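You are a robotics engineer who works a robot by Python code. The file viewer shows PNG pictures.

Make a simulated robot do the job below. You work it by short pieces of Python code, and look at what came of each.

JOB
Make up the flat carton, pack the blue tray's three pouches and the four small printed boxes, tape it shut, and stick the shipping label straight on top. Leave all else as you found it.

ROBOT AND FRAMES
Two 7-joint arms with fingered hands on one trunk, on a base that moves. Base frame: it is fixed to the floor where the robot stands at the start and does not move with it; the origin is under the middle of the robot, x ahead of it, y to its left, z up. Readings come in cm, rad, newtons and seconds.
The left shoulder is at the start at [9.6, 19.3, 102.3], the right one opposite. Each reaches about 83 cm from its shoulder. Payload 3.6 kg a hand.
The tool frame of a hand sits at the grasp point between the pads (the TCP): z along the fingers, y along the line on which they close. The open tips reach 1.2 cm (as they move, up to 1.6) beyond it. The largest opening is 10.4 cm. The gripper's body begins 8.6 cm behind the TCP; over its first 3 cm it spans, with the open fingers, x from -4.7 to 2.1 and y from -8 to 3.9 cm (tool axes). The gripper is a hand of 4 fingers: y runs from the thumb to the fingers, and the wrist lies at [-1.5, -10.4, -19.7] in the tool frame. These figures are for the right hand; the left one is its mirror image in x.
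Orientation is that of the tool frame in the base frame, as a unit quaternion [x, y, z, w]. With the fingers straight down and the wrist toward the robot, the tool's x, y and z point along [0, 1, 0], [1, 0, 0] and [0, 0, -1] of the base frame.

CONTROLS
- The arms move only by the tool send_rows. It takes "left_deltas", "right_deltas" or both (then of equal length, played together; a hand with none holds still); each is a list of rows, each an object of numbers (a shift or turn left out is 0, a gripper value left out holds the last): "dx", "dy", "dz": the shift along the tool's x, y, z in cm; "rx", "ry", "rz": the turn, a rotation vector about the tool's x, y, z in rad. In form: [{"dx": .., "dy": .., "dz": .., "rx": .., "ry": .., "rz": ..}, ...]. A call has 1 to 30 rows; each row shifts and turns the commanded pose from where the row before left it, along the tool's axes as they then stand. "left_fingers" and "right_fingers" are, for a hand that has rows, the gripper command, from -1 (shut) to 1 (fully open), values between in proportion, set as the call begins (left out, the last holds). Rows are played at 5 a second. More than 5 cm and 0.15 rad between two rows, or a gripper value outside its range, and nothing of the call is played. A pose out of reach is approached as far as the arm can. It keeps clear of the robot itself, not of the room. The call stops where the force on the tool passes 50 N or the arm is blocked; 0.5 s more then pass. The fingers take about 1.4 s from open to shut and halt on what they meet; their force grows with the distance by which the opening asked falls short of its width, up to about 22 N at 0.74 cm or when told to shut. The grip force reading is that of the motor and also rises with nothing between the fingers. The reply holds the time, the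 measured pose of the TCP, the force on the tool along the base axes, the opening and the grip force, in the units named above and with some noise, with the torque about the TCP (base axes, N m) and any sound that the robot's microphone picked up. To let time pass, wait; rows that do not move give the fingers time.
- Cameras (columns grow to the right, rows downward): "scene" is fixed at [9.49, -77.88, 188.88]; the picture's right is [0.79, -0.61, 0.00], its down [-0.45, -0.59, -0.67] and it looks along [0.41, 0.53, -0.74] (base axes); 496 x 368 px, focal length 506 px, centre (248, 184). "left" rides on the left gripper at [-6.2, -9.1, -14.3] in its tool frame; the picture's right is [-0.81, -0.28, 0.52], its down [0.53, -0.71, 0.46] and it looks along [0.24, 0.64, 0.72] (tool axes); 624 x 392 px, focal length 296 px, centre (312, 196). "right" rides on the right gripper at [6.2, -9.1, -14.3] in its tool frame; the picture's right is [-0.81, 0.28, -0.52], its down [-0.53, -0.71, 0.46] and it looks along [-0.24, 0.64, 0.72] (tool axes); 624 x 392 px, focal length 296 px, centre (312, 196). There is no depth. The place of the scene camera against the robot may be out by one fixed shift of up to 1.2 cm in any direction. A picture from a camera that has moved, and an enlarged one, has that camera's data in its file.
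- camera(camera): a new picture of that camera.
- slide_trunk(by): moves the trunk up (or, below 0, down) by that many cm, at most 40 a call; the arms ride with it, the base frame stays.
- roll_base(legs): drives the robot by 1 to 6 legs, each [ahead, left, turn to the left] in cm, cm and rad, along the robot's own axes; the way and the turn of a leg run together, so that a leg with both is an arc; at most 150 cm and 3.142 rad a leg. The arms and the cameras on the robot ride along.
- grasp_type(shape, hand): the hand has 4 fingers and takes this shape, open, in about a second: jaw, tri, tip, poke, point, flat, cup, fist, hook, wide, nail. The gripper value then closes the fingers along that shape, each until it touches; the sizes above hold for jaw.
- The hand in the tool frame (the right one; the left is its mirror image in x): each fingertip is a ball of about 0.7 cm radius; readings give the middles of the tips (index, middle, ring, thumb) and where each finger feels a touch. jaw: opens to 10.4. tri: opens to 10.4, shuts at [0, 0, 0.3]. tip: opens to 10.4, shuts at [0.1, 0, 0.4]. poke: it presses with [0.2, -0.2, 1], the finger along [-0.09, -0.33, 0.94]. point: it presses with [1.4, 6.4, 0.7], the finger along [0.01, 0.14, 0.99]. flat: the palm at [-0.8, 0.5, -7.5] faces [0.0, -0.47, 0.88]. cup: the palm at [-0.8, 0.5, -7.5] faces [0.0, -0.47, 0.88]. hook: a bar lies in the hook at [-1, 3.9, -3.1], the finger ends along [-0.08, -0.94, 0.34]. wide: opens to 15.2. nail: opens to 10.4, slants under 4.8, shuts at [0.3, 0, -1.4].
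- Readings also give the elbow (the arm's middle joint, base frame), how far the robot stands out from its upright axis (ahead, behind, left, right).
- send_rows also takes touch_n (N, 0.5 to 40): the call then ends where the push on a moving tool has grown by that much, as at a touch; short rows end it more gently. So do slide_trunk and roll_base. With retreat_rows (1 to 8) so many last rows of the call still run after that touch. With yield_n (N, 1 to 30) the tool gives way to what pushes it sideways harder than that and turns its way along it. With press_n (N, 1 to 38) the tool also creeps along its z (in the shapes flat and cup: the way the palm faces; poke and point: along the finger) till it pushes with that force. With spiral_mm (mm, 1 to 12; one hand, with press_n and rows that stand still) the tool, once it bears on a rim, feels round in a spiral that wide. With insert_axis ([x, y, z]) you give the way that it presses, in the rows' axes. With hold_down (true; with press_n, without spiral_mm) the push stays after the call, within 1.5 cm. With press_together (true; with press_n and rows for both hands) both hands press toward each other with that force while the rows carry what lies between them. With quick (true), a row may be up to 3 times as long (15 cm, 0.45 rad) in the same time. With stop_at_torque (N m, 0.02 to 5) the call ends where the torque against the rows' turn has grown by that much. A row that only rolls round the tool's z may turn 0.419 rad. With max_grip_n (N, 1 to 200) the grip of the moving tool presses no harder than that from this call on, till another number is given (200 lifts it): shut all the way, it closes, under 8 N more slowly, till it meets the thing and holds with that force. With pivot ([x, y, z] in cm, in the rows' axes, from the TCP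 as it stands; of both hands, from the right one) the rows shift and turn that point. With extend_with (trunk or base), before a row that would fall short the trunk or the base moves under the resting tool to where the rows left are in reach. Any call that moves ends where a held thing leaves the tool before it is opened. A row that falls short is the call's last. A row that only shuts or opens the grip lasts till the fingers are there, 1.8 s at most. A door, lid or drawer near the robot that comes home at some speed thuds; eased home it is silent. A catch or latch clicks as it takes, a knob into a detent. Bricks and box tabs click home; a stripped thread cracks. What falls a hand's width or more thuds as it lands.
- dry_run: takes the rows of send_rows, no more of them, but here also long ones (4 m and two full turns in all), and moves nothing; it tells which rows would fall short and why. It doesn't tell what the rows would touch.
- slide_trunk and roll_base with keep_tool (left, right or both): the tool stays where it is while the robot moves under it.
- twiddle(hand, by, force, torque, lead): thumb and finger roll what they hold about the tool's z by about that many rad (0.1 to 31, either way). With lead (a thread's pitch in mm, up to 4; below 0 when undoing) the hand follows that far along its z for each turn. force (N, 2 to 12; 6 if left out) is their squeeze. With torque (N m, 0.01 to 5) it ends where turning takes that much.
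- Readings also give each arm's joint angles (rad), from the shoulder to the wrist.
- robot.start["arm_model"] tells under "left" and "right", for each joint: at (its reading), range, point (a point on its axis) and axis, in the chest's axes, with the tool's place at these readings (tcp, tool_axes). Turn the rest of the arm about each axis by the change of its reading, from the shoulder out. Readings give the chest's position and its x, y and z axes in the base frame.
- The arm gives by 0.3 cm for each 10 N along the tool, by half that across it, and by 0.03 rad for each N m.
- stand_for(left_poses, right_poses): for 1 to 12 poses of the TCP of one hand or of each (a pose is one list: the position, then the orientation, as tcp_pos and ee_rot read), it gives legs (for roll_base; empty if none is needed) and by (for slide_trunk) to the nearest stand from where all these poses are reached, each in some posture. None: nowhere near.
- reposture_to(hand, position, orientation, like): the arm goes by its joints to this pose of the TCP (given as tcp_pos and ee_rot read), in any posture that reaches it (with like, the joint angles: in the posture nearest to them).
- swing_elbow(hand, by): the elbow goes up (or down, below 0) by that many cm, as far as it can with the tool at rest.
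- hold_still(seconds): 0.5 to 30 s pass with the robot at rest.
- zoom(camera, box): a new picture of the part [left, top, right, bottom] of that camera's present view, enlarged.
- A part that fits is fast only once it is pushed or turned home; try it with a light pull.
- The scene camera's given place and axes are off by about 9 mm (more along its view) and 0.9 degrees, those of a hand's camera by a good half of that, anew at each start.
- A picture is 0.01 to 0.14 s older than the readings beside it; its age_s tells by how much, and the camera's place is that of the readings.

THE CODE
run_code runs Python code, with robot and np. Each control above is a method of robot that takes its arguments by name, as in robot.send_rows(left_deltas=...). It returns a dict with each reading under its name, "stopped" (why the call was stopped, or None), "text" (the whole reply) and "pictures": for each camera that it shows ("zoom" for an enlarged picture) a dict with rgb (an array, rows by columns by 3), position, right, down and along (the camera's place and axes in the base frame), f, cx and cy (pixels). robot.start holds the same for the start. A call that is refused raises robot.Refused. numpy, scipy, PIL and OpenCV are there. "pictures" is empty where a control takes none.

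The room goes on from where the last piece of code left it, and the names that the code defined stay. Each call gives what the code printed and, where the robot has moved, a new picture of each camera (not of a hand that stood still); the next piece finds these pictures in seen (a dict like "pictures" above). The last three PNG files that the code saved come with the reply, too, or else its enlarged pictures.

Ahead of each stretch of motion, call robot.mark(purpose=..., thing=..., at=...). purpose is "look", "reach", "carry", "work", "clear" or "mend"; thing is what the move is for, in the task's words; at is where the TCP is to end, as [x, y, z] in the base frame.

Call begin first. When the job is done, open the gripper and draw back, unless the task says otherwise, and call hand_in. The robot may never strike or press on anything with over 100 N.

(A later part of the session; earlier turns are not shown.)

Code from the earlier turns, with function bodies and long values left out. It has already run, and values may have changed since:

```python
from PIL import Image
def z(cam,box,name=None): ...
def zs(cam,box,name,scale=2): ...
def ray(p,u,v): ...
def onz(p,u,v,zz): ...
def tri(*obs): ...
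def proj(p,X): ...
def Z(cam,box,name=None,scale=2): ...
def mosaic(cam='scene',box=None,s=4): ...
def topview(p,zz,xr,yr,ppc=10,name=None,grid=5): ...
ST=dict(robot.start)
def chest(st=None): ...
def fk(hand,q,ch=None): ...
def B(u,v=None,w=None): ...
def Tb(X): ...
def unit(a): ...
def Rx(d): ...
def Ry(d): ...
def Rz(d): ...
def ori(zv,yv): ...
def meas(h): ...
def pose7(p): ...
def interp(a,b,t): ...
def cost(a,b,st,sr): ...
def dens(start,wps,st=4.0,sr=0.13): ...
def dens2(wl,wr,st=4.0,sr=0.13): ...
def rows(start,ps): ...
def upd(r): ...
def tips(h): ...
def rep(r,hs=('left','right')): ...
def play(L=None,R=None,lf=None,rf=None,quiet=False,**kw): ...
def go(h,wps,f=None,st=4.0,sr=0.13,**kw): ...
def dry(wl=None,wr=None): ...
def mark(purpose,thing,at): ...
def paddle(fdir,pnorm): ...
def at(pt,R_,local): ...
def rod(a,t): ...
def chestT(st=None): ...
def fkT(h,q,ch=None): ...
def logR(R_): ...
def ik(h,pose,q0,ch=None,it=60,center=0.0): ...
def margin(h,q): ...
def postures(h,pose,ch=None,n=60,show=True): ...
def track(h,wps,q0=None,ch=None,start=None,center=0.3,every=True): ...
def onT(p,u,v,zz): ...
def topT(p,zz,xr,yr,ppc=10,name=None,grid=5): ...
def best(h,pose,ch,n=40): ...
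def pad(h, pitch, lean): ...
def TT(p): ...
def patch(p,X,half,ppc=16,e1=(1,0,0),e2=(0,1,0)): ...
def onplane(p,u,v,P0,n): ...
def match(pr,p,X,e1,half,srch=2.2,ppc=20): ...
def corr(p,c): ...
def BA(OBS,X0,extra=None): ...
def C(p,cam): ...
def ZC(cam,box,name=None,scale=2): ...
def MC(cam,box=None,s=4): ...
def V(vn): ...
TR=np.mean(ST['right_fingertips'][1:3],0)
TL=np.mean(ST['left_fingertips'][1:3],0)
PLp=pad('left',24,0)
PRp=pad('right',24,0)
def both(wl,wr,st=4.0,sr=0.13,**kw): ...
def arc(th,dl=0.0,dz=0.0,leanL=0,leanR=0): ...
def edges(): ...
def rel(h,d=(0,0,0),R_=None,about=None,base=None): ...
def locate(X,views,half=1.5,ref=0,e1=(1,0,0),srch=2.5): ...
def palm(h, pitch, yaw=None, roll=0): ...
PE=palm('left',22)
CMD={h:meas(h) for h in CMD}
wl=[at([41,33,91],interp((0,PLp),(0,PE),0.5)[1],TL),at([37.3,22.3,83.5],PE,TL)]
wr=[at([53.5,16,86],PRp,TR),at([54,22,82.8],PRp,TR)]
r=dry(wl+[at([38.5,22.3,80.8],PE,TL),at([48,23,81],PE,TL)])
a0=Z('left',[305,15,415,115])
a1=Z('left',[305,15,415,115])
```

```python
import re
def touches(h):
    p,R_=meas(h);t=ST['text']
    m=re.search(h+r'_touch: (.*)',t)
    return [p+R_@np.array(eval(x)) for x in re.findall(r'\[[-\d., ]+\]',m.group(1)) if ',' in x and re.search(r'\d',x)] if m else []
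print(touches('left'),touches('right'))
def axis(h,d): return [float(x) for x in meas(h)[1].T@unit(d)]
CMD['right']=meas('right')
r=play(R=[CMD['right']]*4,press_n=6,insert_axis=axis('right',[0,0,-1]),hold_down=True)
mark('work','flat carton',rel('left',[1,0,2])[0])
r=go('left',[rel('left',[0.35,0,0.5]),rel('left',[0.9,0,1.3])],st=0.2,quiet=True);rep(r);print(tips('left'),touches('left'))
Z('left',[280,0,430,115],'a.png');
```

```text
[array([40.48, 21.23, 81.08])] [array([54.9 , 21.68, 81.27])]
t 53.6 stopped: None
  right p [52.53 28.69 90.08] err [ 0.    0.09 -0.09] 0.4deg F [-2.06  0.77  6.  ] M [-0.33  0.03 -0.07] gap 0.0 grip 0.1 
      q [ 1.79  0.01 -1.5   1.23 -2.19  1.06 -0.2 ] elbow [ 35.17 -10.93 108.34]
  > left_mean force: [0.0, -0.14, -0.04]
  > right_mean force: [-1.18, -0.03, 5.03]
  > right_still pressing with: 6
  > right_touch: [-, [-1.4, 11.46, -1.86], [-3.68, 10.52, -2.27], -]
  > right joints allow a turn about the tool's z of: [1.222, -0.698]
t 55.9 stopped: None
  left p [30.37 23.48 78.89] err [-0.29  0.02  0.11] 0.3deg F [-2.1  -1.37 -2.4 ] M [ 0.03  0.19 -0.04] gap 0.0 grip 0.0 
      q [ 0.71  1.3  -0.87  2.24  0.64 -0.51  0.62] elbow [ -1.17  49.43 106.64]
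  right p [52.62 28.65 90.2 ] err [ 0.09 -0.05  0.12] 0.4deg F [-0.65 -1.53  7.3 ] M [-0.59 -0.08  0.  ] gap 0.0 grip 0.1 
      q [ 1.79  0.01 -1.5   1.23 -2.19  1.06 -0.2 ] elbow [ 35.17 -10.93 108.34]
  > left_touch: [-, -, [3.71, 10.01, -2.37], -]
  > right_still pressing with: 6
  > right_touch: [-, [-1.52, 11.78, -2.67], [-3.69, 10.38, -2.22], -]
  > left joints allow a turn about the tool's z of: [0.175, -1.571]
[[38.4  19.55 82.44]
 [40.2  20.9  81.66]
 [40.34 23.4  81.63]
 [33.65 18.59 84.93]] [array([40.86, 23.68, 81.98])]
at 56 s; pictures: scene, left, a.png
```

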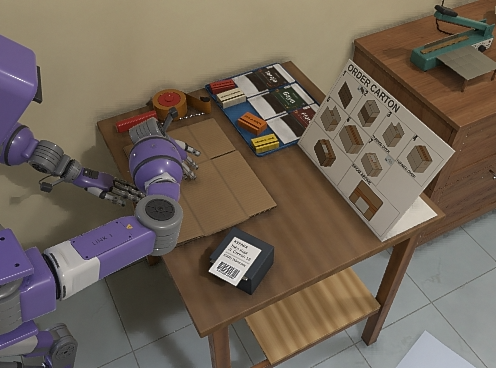

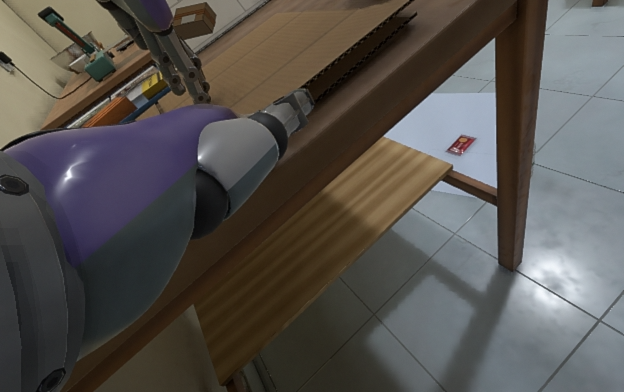

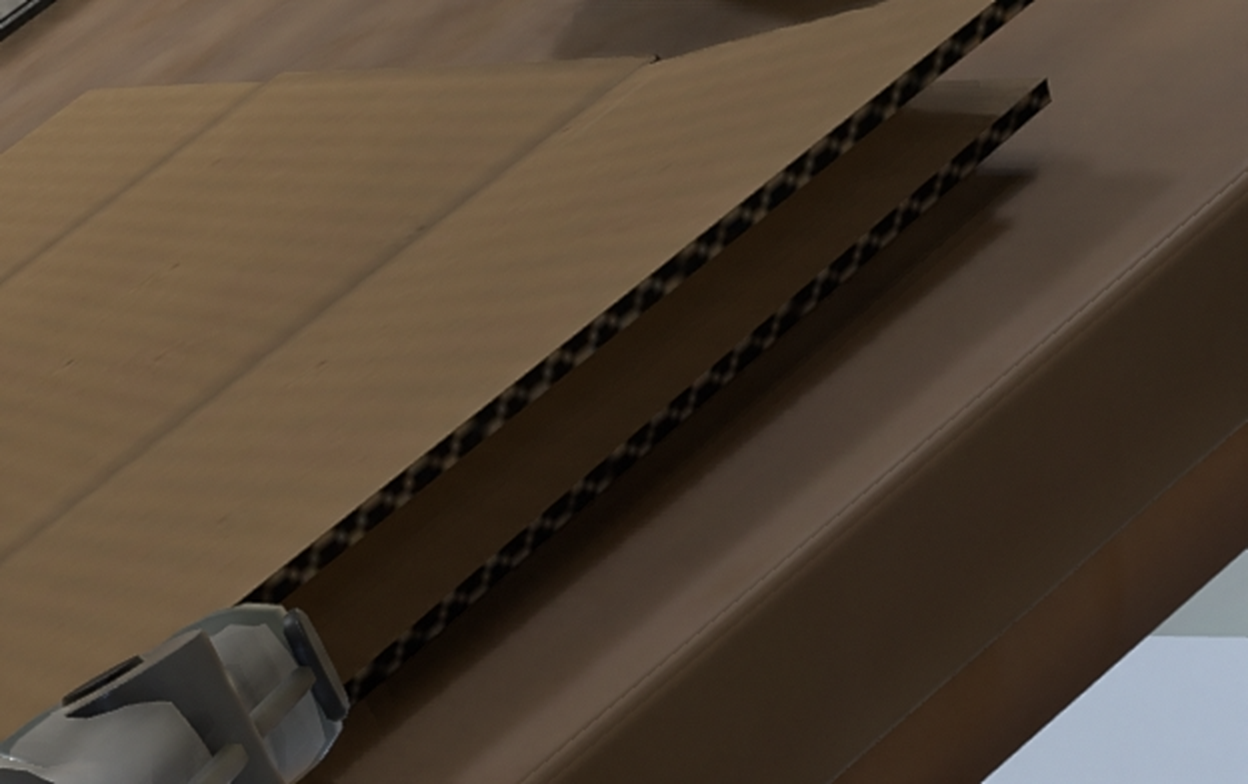

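```python
Rc=MC('right');a0=topview(Rc,81.35,(36,76),(10,48),14,grid=5)
mark('work','flat carton',rel('left',[2.5,0,0])[0])
r=go('left',[rel('left',[1.0,0,0]),rel('left',[2.5,0,-0.2])],st=0.35,quiet=True);rep(r);print(tips('left'),touches('left'))
Rc=MC('right');a1=topview(Rc,81.35,(36,76),(10,48),14,grid=5)
Image.fromarray(np.hstack([a0,a1])).save('b.png')
Z('left',[250,0,430,130],'a.png');
```

```text
t 58.1 stopped: None
  left p [33.03 23.57 78.53] err [-0.12  0.11 -0.05] 0.2deg F [-3.59  0.81 -1.5 ] M [-0.04  0.03  0.08] gap 0.0 grip 0.2 
      q [ 0.8   1.23 -0.9   2.16  0.73 -0.54  0.52] elbow [  0.26  48.37 105.08]
  right p [52.78 28.73 90.18] err [0.25 0.04 0.1 ] 0.8deg F [ 1.45 -0.16  5.6 ] M [-0.47 -0.25  0.12] gap 0.0 grip 0.0 
      q [ 1.79  0.01 -1.5   1.23 -2.2   1.05 -0.2 ] elbow [ 35.23 -11.03 108.21]
  > left_touch: [-, -, [3.73, 10.4, -2.74], -]
  > right_still pressing with: 6
  > right_touch: [-, [-1.4, 11.46, -1.82], [-3.75, 10.58, -2.7], -]
  > left joints allow a turn about the tool's z of: [0.175, -1.571]
[[41.18 19.59 82.02]
 [42.86 21.02 81.34]
 [43.23 23.51 81.87]
 [36.3  18.68 84.58]] [array([43.85, 23.74, 82.08])]
at 58 s; pictures: scene, left, b.png, a.png
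```

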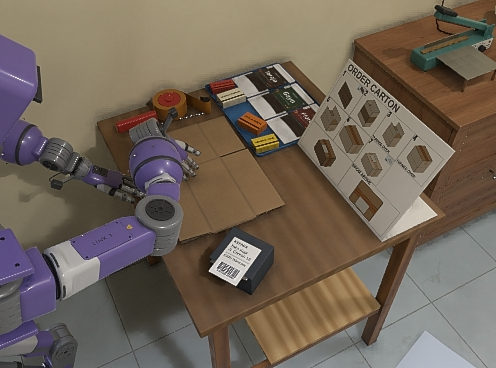

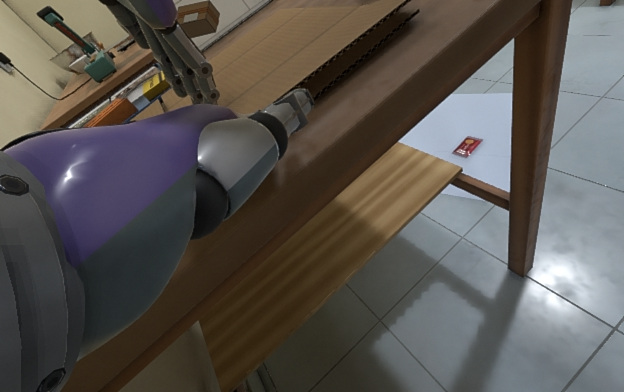

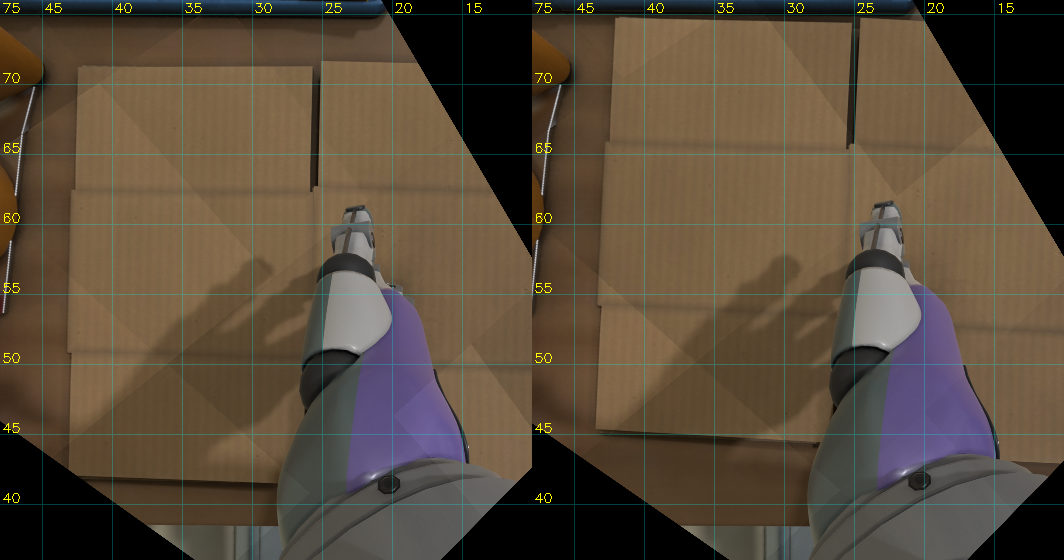

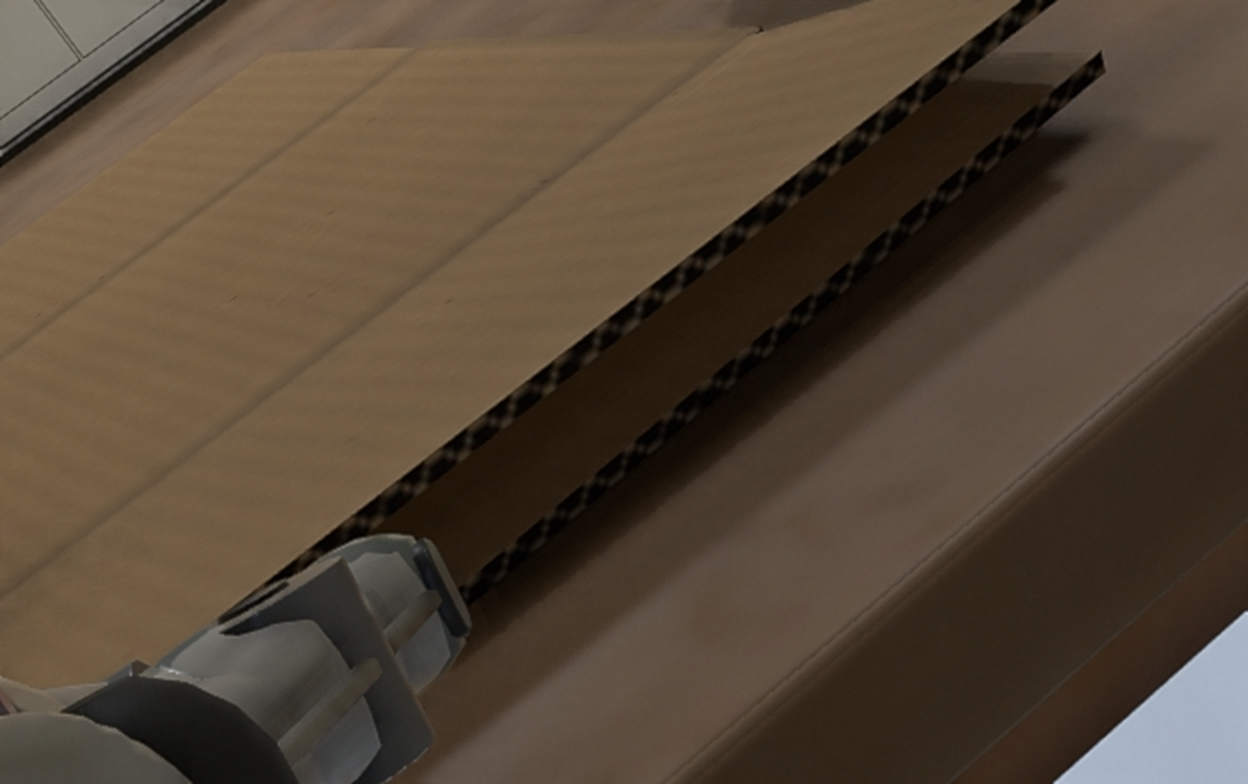

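```python
r=play(R=[CMD['right']]*4,press_n=14,insert_axis=axis('right',[0,0,-1]),hold_down=True,quiet=True)
b0=np.radians(5.7);base=CMD['left']
def fl(b,du=0,dz=0): b=np.radians(b);return rel('left',[9.05*(np.cos(b0)-np.cos(b))+du,0,9.05*(np.sin(b)-np.sin(b0))+dz],base=base)
mark('work','flat carton',fl(25)[0])
r=play(L=[fl(b) for b in(8,11,14,17,20,23,25)]+[fl(25)]*3,quiet=True);rep(r);print(tips('left'),touches('left'),tips('right'))
Z('left',[200,0,430,145],'a.png');Z('scene',[100,130,240,234],'b.png');
```

```text
t 62.6 stopped: None
  left p [34.08 23.53 81.63] err [0.13 0.07 0.12] 0.1deg F [-0.21  0.07  0.1 ] M [ 0.    0.   -0.01] gap 0.0 grip 0.0 
      q [ 0.86  1.25 -0.88  2.2   0.82 -0.61  0.5 ] elbow [  0.77  49.08 106.27]
  right p [52.47 28.74 89.92] err [-0.06  0.19 -0.05] 0.3deg F [-3.48 -0.39 13.8 ] M [-1.04 -0.09 -0.22] gap 0.0 grip 0.1 
      q [ 1.79  0.   -1.51  1.22 -2.2   1.07 -0.19] elbow [ 35.43 -10.64 108.44]
  > left_mean force: [0.08, 0.01, 0.15]
  > right_mean force: [-2.56, 0.32, 14.53]
  > right_still pressing with: 14
  > right_touch: [-, [-1.55, 11.4, -1.9], -, -]
  > left joints allow a turn about the tool's z of: [0.175, -2.094]
[[42.16 19.57 84.99]
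 [44.06 21.13 84.92]
 [44.16 23.46 84.87]
 [37.33 18.63 87.68]] [] [[56.44 22.34 84.07]
 [54.99 21.58 82.07]
 [52.62 22.19 82.21]
 [57.33 21.89 89.51]]
at 63 s; pictures: scene, left, a.png, b.png
```

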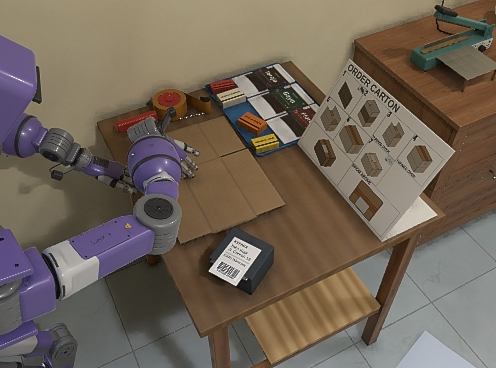

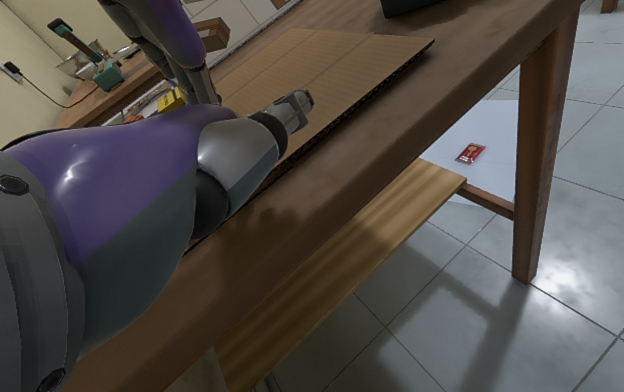

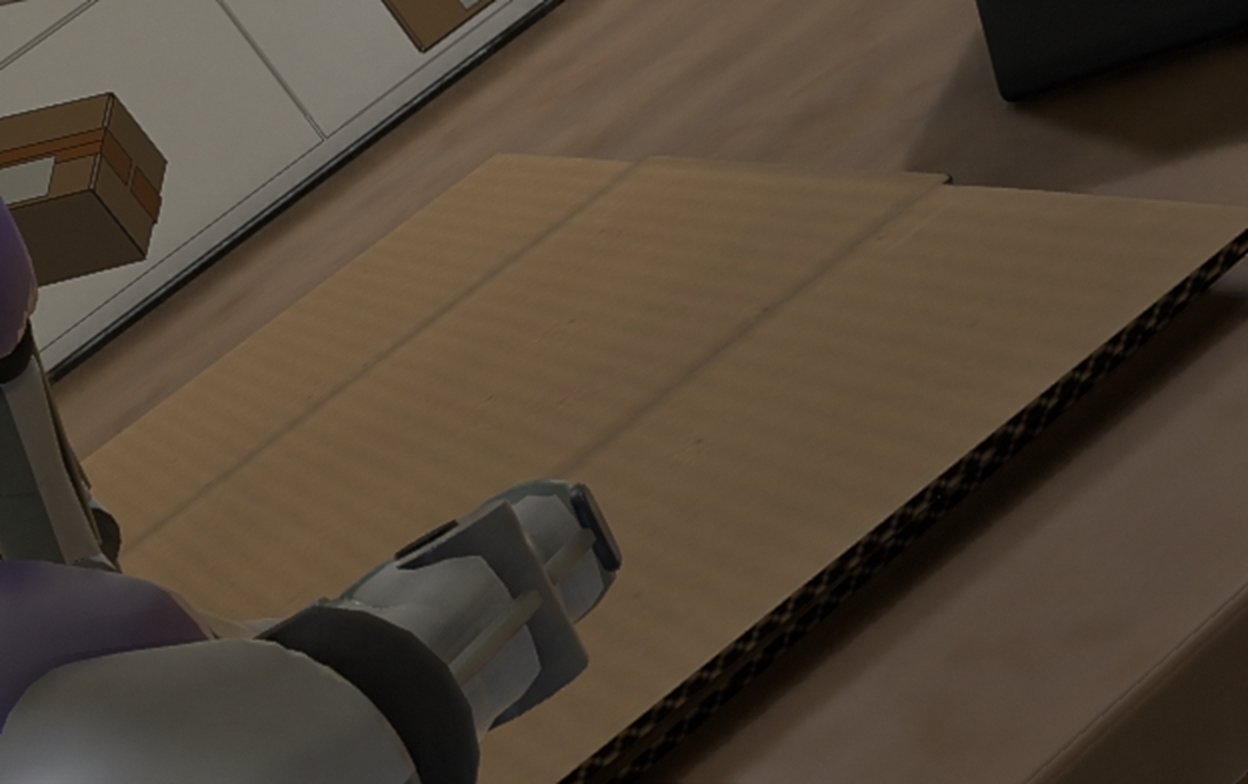

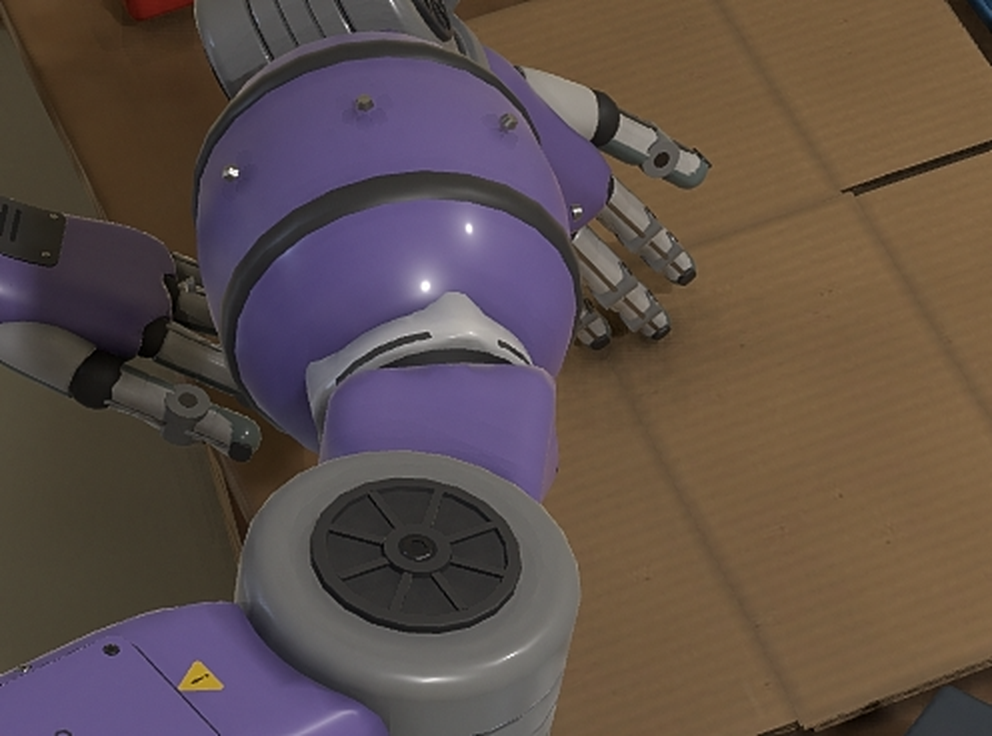

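```python
mark('mend','flat carton',at([42.5,22.5,82],PE,TL)[0])
CMD['right']=meas('right')
both([at([47.5,22.5,82.3],PE,TL)],[at([54.3,22,82.9],PRp,TR)],st=1.5,quiet=True)
r=play(L=[CMD['left']]*3,press_n=4,insert_axis=axis('left',[0,0,-1]),quiet=True);print(tips('left'),touches('left'))
r=go('left',[rel('left',[-5.2,0,0])],st=1.0,press_n=4,insert_axis=axis('left',[0,0,-1]));print(tips('left'))
Rc=MC('right');Sc=MC('scene',[0,92,372,276])
Image.fromarray(np.hstack([topview(p,81.35,(34,78),(-5,48),14,grid=5) for p in(Rc,Sc)])).save('b.png')
```

```text
[[45.66 19.79 82.08]
 [47.55 21.35 82.  ]
 [47.7  23.63 81.87]
 [40.84 18.83 84.79]] [array([47.66, 23.73, 81.32])]
t 67.3 stopped: None
  left p [32.14 23.78 78.54] err [-0.21  0.08 -0.2 ] 0.3deg F [-0.56 -0.91 -0.7 ] M [ 0.01 -0.03  0.04] gap 0.0 grip 0.2 
      q [ 0.74  1.24 -0.86  2.18  0.7  -0.53  0.55] elbow [ -0.63  49.07 105.32]
  > right_touch: [-, [-1.5, 11.43, -1.86], -, -]
  > left joints allow a turn about the tool's z of: [0.175, -1.571]
[[40.16 19.86 82.04]
 [42.27 21.34 81.76]
 [42.22 23.72 81.77]
 [35.43 18.9  84.58]]
at 67 s; pictures: scene, right, left, b.png
```

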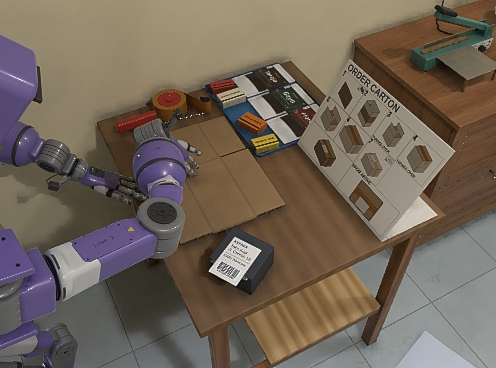

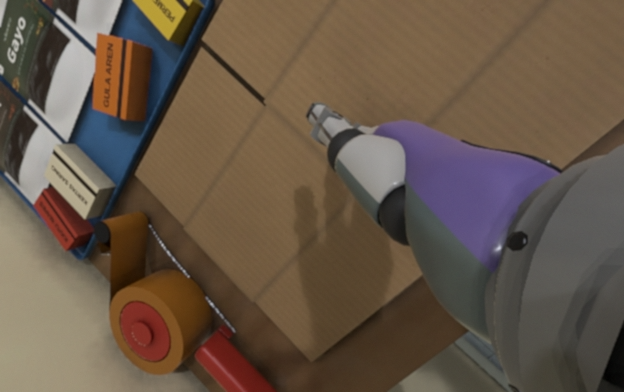

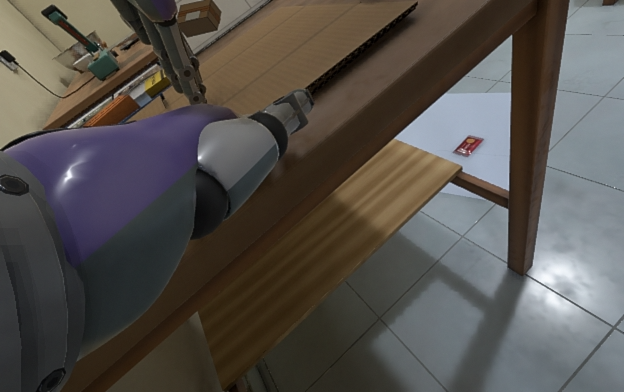

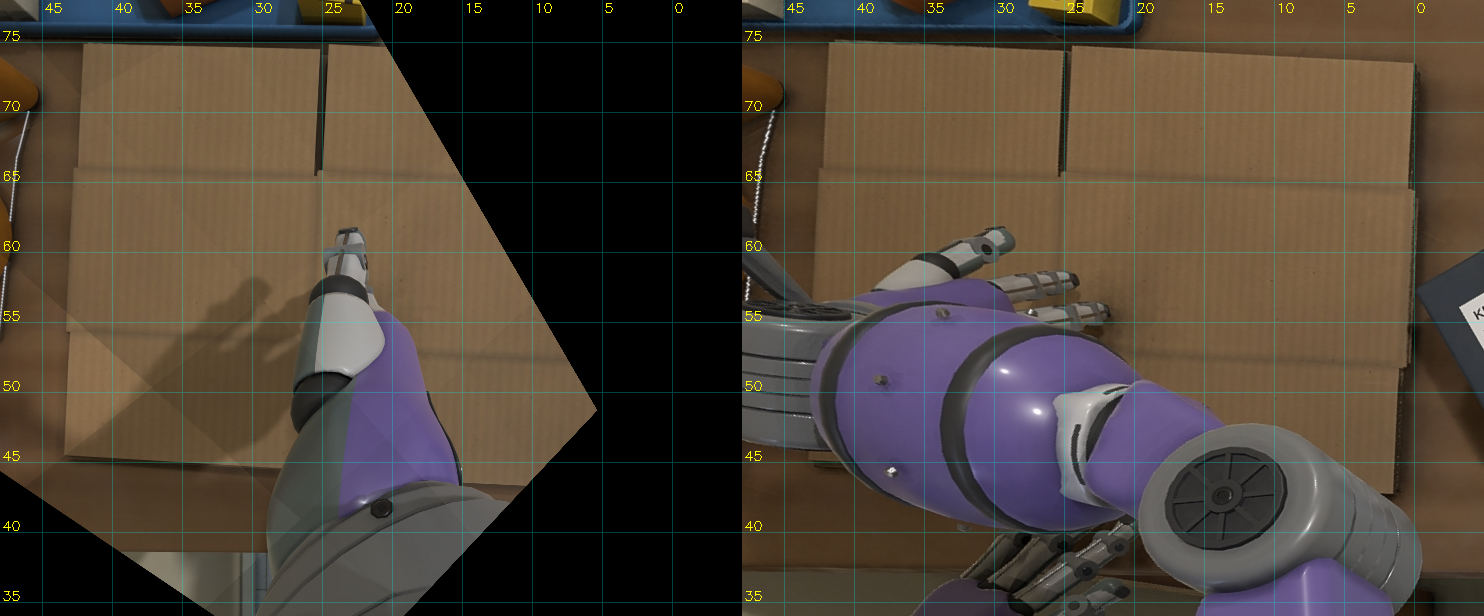

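```python
rep({'text':ST['text']},['right']);print(tips('right'))
```

```text
t None stopped: None
  right p [53.15 28.49 90.47] err [ 0.18 -0.25 -0.52] 1.1deg F [-1.11 -1.81  5.8 ] M [-0.5   0.03 -0.15] gap 0.0 grip 0.3 
      q [ 1.78  0.03 -1.48  1.22 -2.17  1.02 -0.22] elbow [ 35.36 -11.91 108.  ]
  > right_touch: [-, [-1.5, 11.43, -1.86], -, -]
  > left joints allow a turn about the tool's z of: [0.175, -1.571]
[[57.03 22.33 84.22]
 [55.49 21.9  82.2 ]
 [53.18 22.4  82.26]
 [58.02 21.71 89.51]]
at 67 s; pictures: none, as the robot has not moved
```

```python
PE2=palm('left',8)
CMD['right']=at([54.3,22,82.9],PRp,TR)
mark('mend','flat carton',at([43.2,22.7,80.8],PE2,TL)[0])
CMD['left']=meas('left')
both([at([42.2,22.6,81.6],palm('left',15),TL),at([42.6,22.7,81.1],PE2,TL),at([43.0,22.7,80.8],PE2,TL)],[at([55,22,84],PRp,TR),at([58,22,83.7],PRp,TR),at([58.3,22,83.1],PRp,TR)],st=1.2,sr=0.07)
print(tips('left'),tips('right'))
r=play(R=[CMD['right']]*6,press_n=14,insert_axis=axis('right',[0,0,-1]),hold_down=True)
print(tips('right'))
```

```text
t 69.0 stopped: None
  left p [34.16 24.21 75.06] err [ 0.16  0.2  -0.18] 0.2deg F [-1.28  0.39  0.5 ] M [-0.05 -0.18 -0.02] gap 0.0 grip 0.1 
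      q [ 0.46  1.11 -0.69  2.05  0.27 -0.27  0.65] elbow [ -3.01  46.82 100.73]
  right p [57.   28.77 90.62] err [ 0.03  0.03 -0.57] 1.7deg F [0.41 0.58 0.2 ] M [-0.04 -0.02  0.  ] gap 0.0 grip 0.0 
      q [ 1.79 -0.02 -1.45  1.01 -2.08  0.96 -0.4 ] elbow [ 35.24  -9.89 108.8 ]
  > left_touch: [[-1.11, 9.24, -1.67], [1.18, 10.68, -1.65], [3.25, 9.58, -1.79], -]
  > left joints allow a turn about the tool's z of: [0.175, -2.618]
  > right joints allow a turn about the tool's z of: [0.524, -0.698]
[[41.27 20.07 80.58]
 [43.22 21.72 80.59]
 [43.21 24.06 80.55]
 [35.9  19.29 81.7 ]] [[60.88 22.63 84.19]
 [59.5  22.35 82.28]
 [57.05 22.76 82.34]
 [61.9  22.02 89.58]]
t 70.7 stopped: None
  right p [56.99 28.79 90.28] err [ 0.01  0.05 -0.91] 0.3deg F [-1.89 -1.43 12.1 ] M [-0.95 -0.06 -0.2 ] gap 0.0 grip 0.0 
      q [ 1.79 -0.04 -1.46  0.99 -2.08  0.97 -0.4 ] elbow [ 35.25  -9.31 108.91]
  > left_mean force: [0.12, -0.26, 0.6]
  > left_touch: [-, [1.1, 10.36, -1.44], -, -]
  > right_mean force: [-3.24, -0.96, 11.41]
  > right_still pressing with: 14
  > right_touch: [-, [-1.41, 11.2, -1.71], -, -]
  > right joints allow a turn about the tool's z of: [0.524, -0.698]
[[60.91 22.85 84.06]
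 [59.45 22.36 82.26]
 [57.03 23.03 82.28]
 [61.89 22.01 89.44]]
at 71 s; pictures: scene, right, left
```

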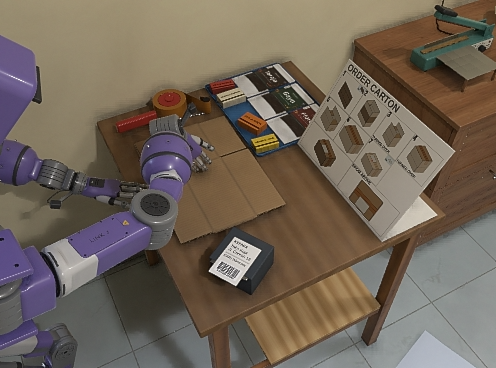

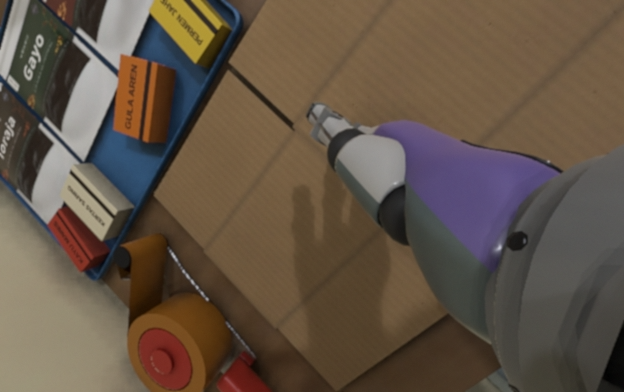

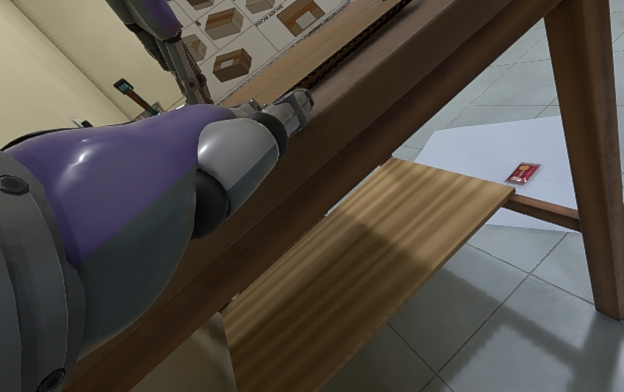

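```python
CMD['left']=meas('left');base=CMD['left']
mark('work','flat carton',rel('left',[3,0,0.6])[0])
r=go('left',[rel('left',[0.45,0,0.02]),rel('left',[0.8,0,0.35]),rel('left',[1.2,0,0.7])],st=0.12,quiet=True);rep(r);print(tips('left'),touches('left'))
Z('left',[200,0,430,145],'a.png');
```

```text
t 74.0 stopped: None
  left p [35.15 23.96 75.75] err [-0.02 -0.23 -0.02] 0.3deg F [-2.55  0.68 -1.6 ] M [0.02 0.02 0.01] gap 9.59 grip 0.0 
      q [ 0.53  1.11 -0.73  2.05  0.31 -0.3   0.64] elbow [ -2.2   46.47 101.21]
  right p [56.96 28.83 90.31] err [-0.03  0.05  0.03] 0.5deg F [-2.87 -0.99 17.2 ] M [-1.12 -0.25 -0.11] gap 0.0 grip 0.1 
      q [ 1.79 -0.04 -1.46  0.99 -2.09  0.96 -0.41] elbow [ 35.06  -9.58 108.42]
  > left_touch: [-, [1.15, 10.68, -2.7], [3.27, 10.05, -3.11], -]
  > right_still pressing with: 14
  > right_touch: [-, [-1.47, 11.44, -1.89], -, -]
  > left joints allow a turn about the tool's z of: [0.175, -2.618]
[[42.24 19.83 81.37]
 [44.1  21.53 81.16]
 [44.14 23.83 81.08]
 [36.95 19.04 82.37]] [array([44.06, 21.67, 81.91]), array([44.25, 23.91, 81.95])]
at 74 s; pictures: scene, left, a.png
```

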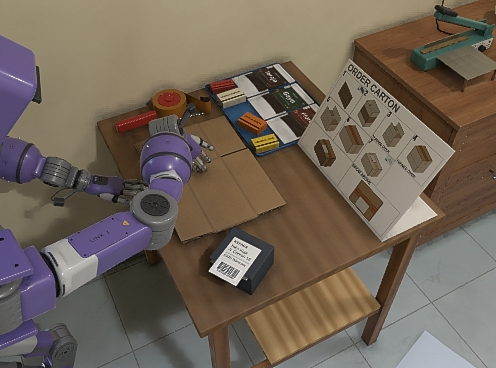

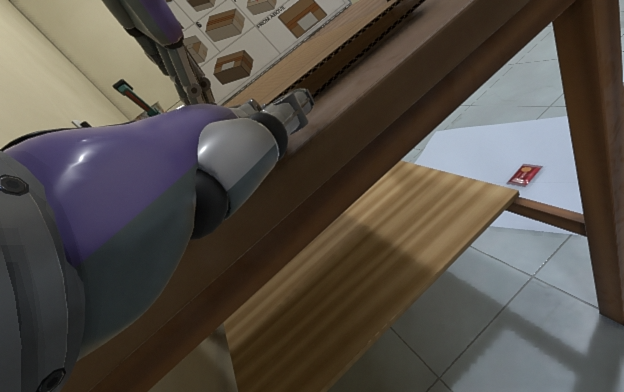

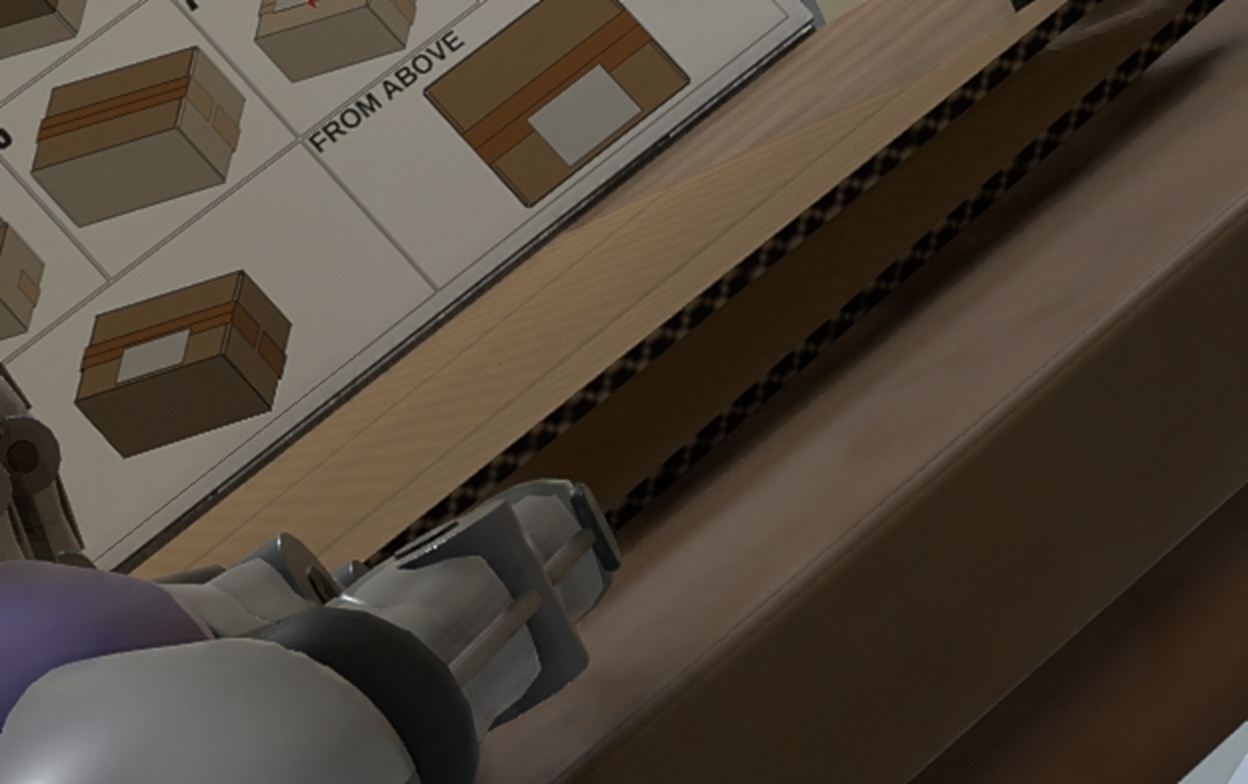

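```python
mark('work','flat carton',rel('left',[3.5,0,0])[0])
r=go('left',[rel('left',[3.5,-0.2,0.1])],st=0.3,touch_n=5,quiet=True);rep(r);print(tips('left'),touches('left'))
Z('left',[200,0,430,145],'a.png');
```

```text
t 75.8 stopped: stopped in row 7 (left hand): the force on the tool changed by as much as was asked; the commanded pose now lies on the row's line, as far along as the tool got
  left p [36.35 23.65 75.62] err [-2.31 -0.33 -0.25] 0.2deg F [-3.56 -1.11 -1.  ] M [ 0.04 -0.03 -0.05] gap 9.59 grip 0.1 
      q [ 0.6   1.09 -0.78  2.01  0.35 -0.31  0.61] elbow [ -1.07  46.41 100.64]
  > left_touch: [-, [1.28, 10.15, -3.43], [3.51, 9.28, -3.88], -]
  > right_still pressing with: 14
  > right_touch: [-, [-1.26, 11.37, -2.01], [-3.54, 10.16, -2.0], -]
  > left joints allow a turn about the tool's z of: [0.175, -2.618]
  > stopped in row 7 (left hand): the force on the tool changed by as much as was asked; the commanded pose now lies on the row's line, as far along as the tool got
t 75.8 stopped: stopped in row 7 (left hand): the force on the tool changed by as much as was asked; the commanded pose now lies on the row's line, as far along as the tool got
  left p [36.35 23.65 75.62] err [0. 0. 0.] 0.0deg F [-3.56 -1.11 -1.  ] M [ 0.04 -0.03 -0.05] gap 9.59 grip 0.1 
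      q [ 0.6   1.09 -0.78  2.01  0.35 -0.31  0.61] elbow [ -1.07  46.41 100.64]
  right p [57.08 28.82 90.33] err [0.1  0.04 0.05] 0.8deg F [ 1.28  0.83 11.3 ] M [-0.77 -0.44  0.13] gap 0.0 grip 0.1 
      q [ 1.79 -0.04 -1.46  0.99 -2.09  0.95 -0.41] elbow [ 35.19  -9.51 108.38]
  > left_touch: [-, [1.28, 10.15, -3.43], [3.51, 9.28, -3.88], -]
  > right_still pressing with: 14
  > right_touch: [-, [-1.26, 11.37, -2.01], [-3.54, 10.16, -2.0], -]
  > left joints allow a turn about the tool's z of: [0.175, -2.618]
  > stopped in row 7 (left hand): the force on the tool changed by as much as was asked; the commanded pose now lies on the row's line, as far along as the tool got
[[43.43 19.53 81.27]
 [45.28 21.22 81.06]
 [45.38 23.68 81.21]
 [38.13 18.73 82.24]] [array([44.62, 21.81, 82.31]), array([44.63, 24.24, 82.3 ])]
at 76 s; pictures: scene, left, a.png
```

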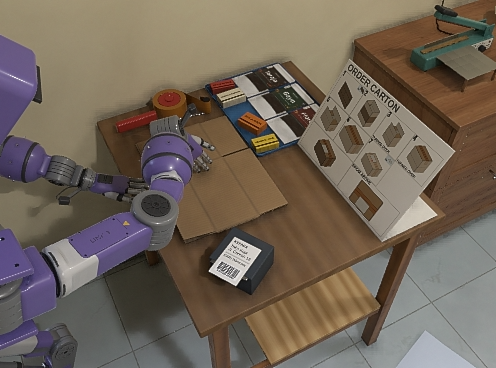

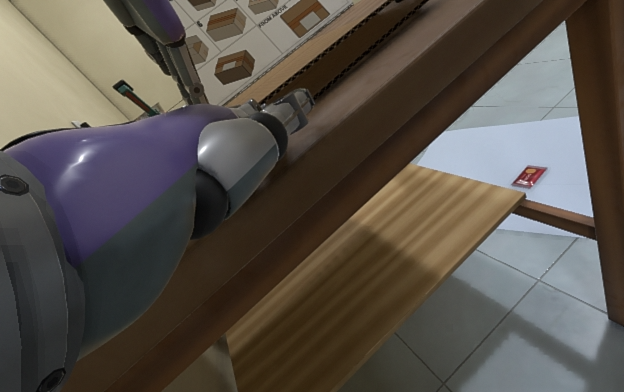

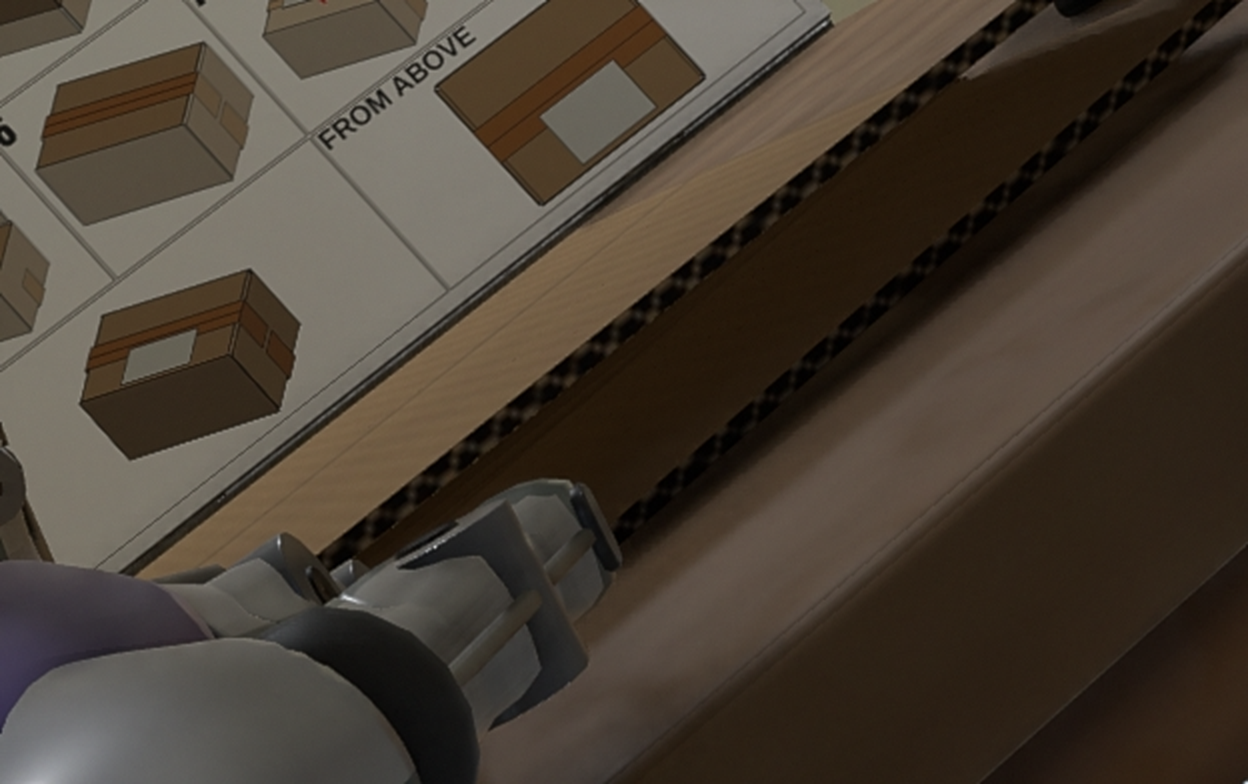

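```python
def flare(b,r,pitch,uh=53.6,zh=81.05,v=22.6):
    b=np.radians(b);return at([uh-r*np.cos(b)-0.8*np.sin(b),v,zh+r*np.sin(b)-0.8*np.cos(b)+0.2],palm('left',pitch),TL)
print(tips('left')[1:3].mean(0),flare(8,8.2,8)[0]+palm('left',8)@TL)
mark('work','flat carton',flare(58,7.2,14)[0])
ps=[flare(b,r,p) for b,r,p in[(11,8.2,8),(15,8.1,8),(19,8.0,8),(23,7.8,8),(27,7.7,9),(31,7.6,9)]]
r=play(L=ps+[ps[-1]]*3,quiet=True);rep(r);print(tips('left'),touches('left'))
Z('left',[160,0,430,170],'a.png');
```

```text
[45.33 22.45 81.14] [45.37 22.6  81.6 ]
t 78.1 stopped: None
  left p [37.75 23.93 78.96] err [ 0.17  0.03 -0.12] 0.2deg F [-3.43 -0.68 -2.9 ] M [ 0.07  0.09 -0.14] gap 9.59 grip 0.0 
      q [ 0.73  1.15 -0.83  2.07  0.49 -0.36  0.58] elbow [  0.18  47.67 102.58]
  right p [57.24 28.55 90.34] err [ 0.25 -0.24  0.06] 1.1deg F [ 2.45 -0.09 12.3 ] M [-0.93 -0.56  0.21] gap 0.0 grip 0.0 
      q [ 1.79 -0.04 -1.46  0.99 -2.09  0.96 -0.41] elbow [ 35.22  -9.76 108.18]
  > left_mean force: [-3.69, -0.57, -3.65]
  > left_touch: [-, [1.48, 10.85, -2.63], [3.42, 9.22, -4.13], -]
  > right_mean force: [2.16, -0.15, 13.92]
  > right_still pressing with: 14
  > right_touch: [-, [-1.44, 11.45, -1.84], -, -]
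  > left joints allow a turn about the tool's z of: [0.175, -2.443]
[[44.89 19.8  84.52]
 [46.89 21.5  84.25]
 [46.82 23.88 84.32]
 [39.6  19.03 85.57]] [array([47.02, 21.86, 85.  ]), array([45.96, 24.51, 85.74])]
at 78 s; pictures: scene, left, a.png
```

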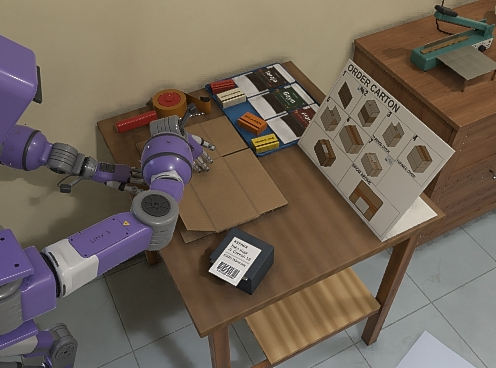

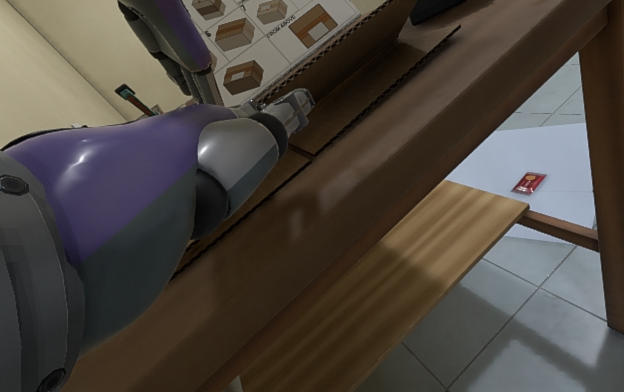

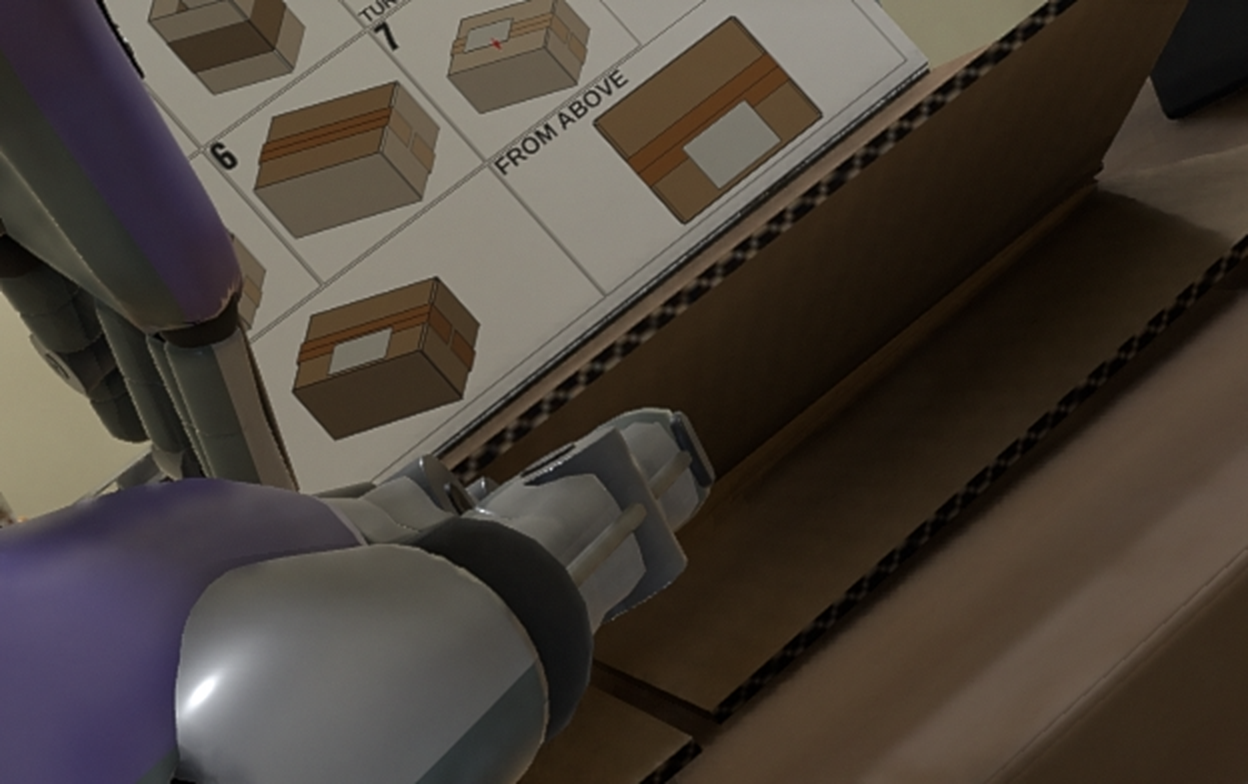

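```python
ps=[flare(b,r,p) for b,r,p in[(36,7.5,10),(41,7.4,11),(46,7.4,12),(51,7.3,13),(56,7.3,14),(62,7.3,15)]]
r=play(L=ps+[ps[-1]]*3,quiet=True);rep(r);print(tips('left'),touches('left'))
a0=Z('left',[160,0,430,170]);s0=Z('scene',[150,160,290,264])
mark('reach','flat carton',at([47.5,22.8,82],palm('left',20),TL)[0])
r=go('left',[at([48.0,22.7,85],palm('left',17),TL),at([47.5,22.8,82],palm('left',20),TL)],st=1.0,quiet=True);rep(r);print(tips('left'),touches('left'))
s1=ZC('scene',[150,160,290,264]);Image.fromarray(np.hstack([s0['rgb'],s1['rgb']])).save('a.png')
```

```text
t 80.4 stopped: None
  left p [39.76 24.09 82.82] err [-0.1   0.18 -0.08] 0.8deg F [-3.39 -0.37 -4.7 ] M [ 0.06  0.33 -0.11] gap 9.59 grip 0.1 
      q [ 1.01  1.16 -0.95  2.07  0.84 -0.55  0.44] elbow [  3.51  48.31 104.77]
  right p [57.07 28.7  90.52] err [ 0.09 -0.09  0.24] 1.2deg F [ 1.58  0.27 13.  ] M [-0.85 -0.54  0.19] gap 0.0 grip 0.1 
      q [ 1.79 -0.04 -1.46  0.99 -2.1   0.96 -0.41] elbow [ 35.09  -9.54 108.99]
  > left_mean force: [-3.79, 0.4, -4.4]
  > left_touch: [-, [1.52, 11.45, -1.88], [3.7, 10.6, -2.38], -]
  > right_mean force: [1.95, 0.07, 15.31]
  > right_still pressing with: 14
  > right_touch: [-, [-1.49, 11.45, -2.02], -, -]
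  > left joints allow a turn about the tool's z of: [0.175, -2.094]
[[47.52 19.97 87.5 ]
 [49.46 21.67 86.99]
 [49.5  24.04 87.15]
 [42.39 19.19 89.17]] [array([50.37, 21.71, 87.14]), array([50.38, 24.1 , 87.18])]
t 82.2 stopped: None
  left p [37.56 24.43 78.47] err [0.02 0.32 0.03] 0.4deg F [-0.05  0.3   0.2 ] M [-0.02 -0.02  0.02] gap 9.59 grip 0.1 
      q [ 0.96  1.15 -0.99  2.02  0.85 -0.52  0.41] elbow [  3.02  48.01 103.92]
  right p [57.25 28.56 90.37] err [ 0.26 -0.23  0.09] 1.0deg F [ 1.8  -1.62 13.4 ] M [-1.09 -0.53  0.13] gap 0.0 grip 0.1 
      q [ 1.79 -0.04 -1.46  0.99 -2.09  0.96 -0.41] elbow [ 35.09  -9.54 108.99]
  > right_still pressing with: 14
  > right_touch: [-, [-1.45, 11.44, -1.91], -, -]
  > left joints allow a turn about the tool's z of: [0.0, -1.745]
[[45.6  20.29 82.62]
 [47.93 22.05 83.02]
 [47.57 24.34 81.98]
 [40.6  19.54 84.64]] []
at 82 s; pictures: scene, left, a.png
```

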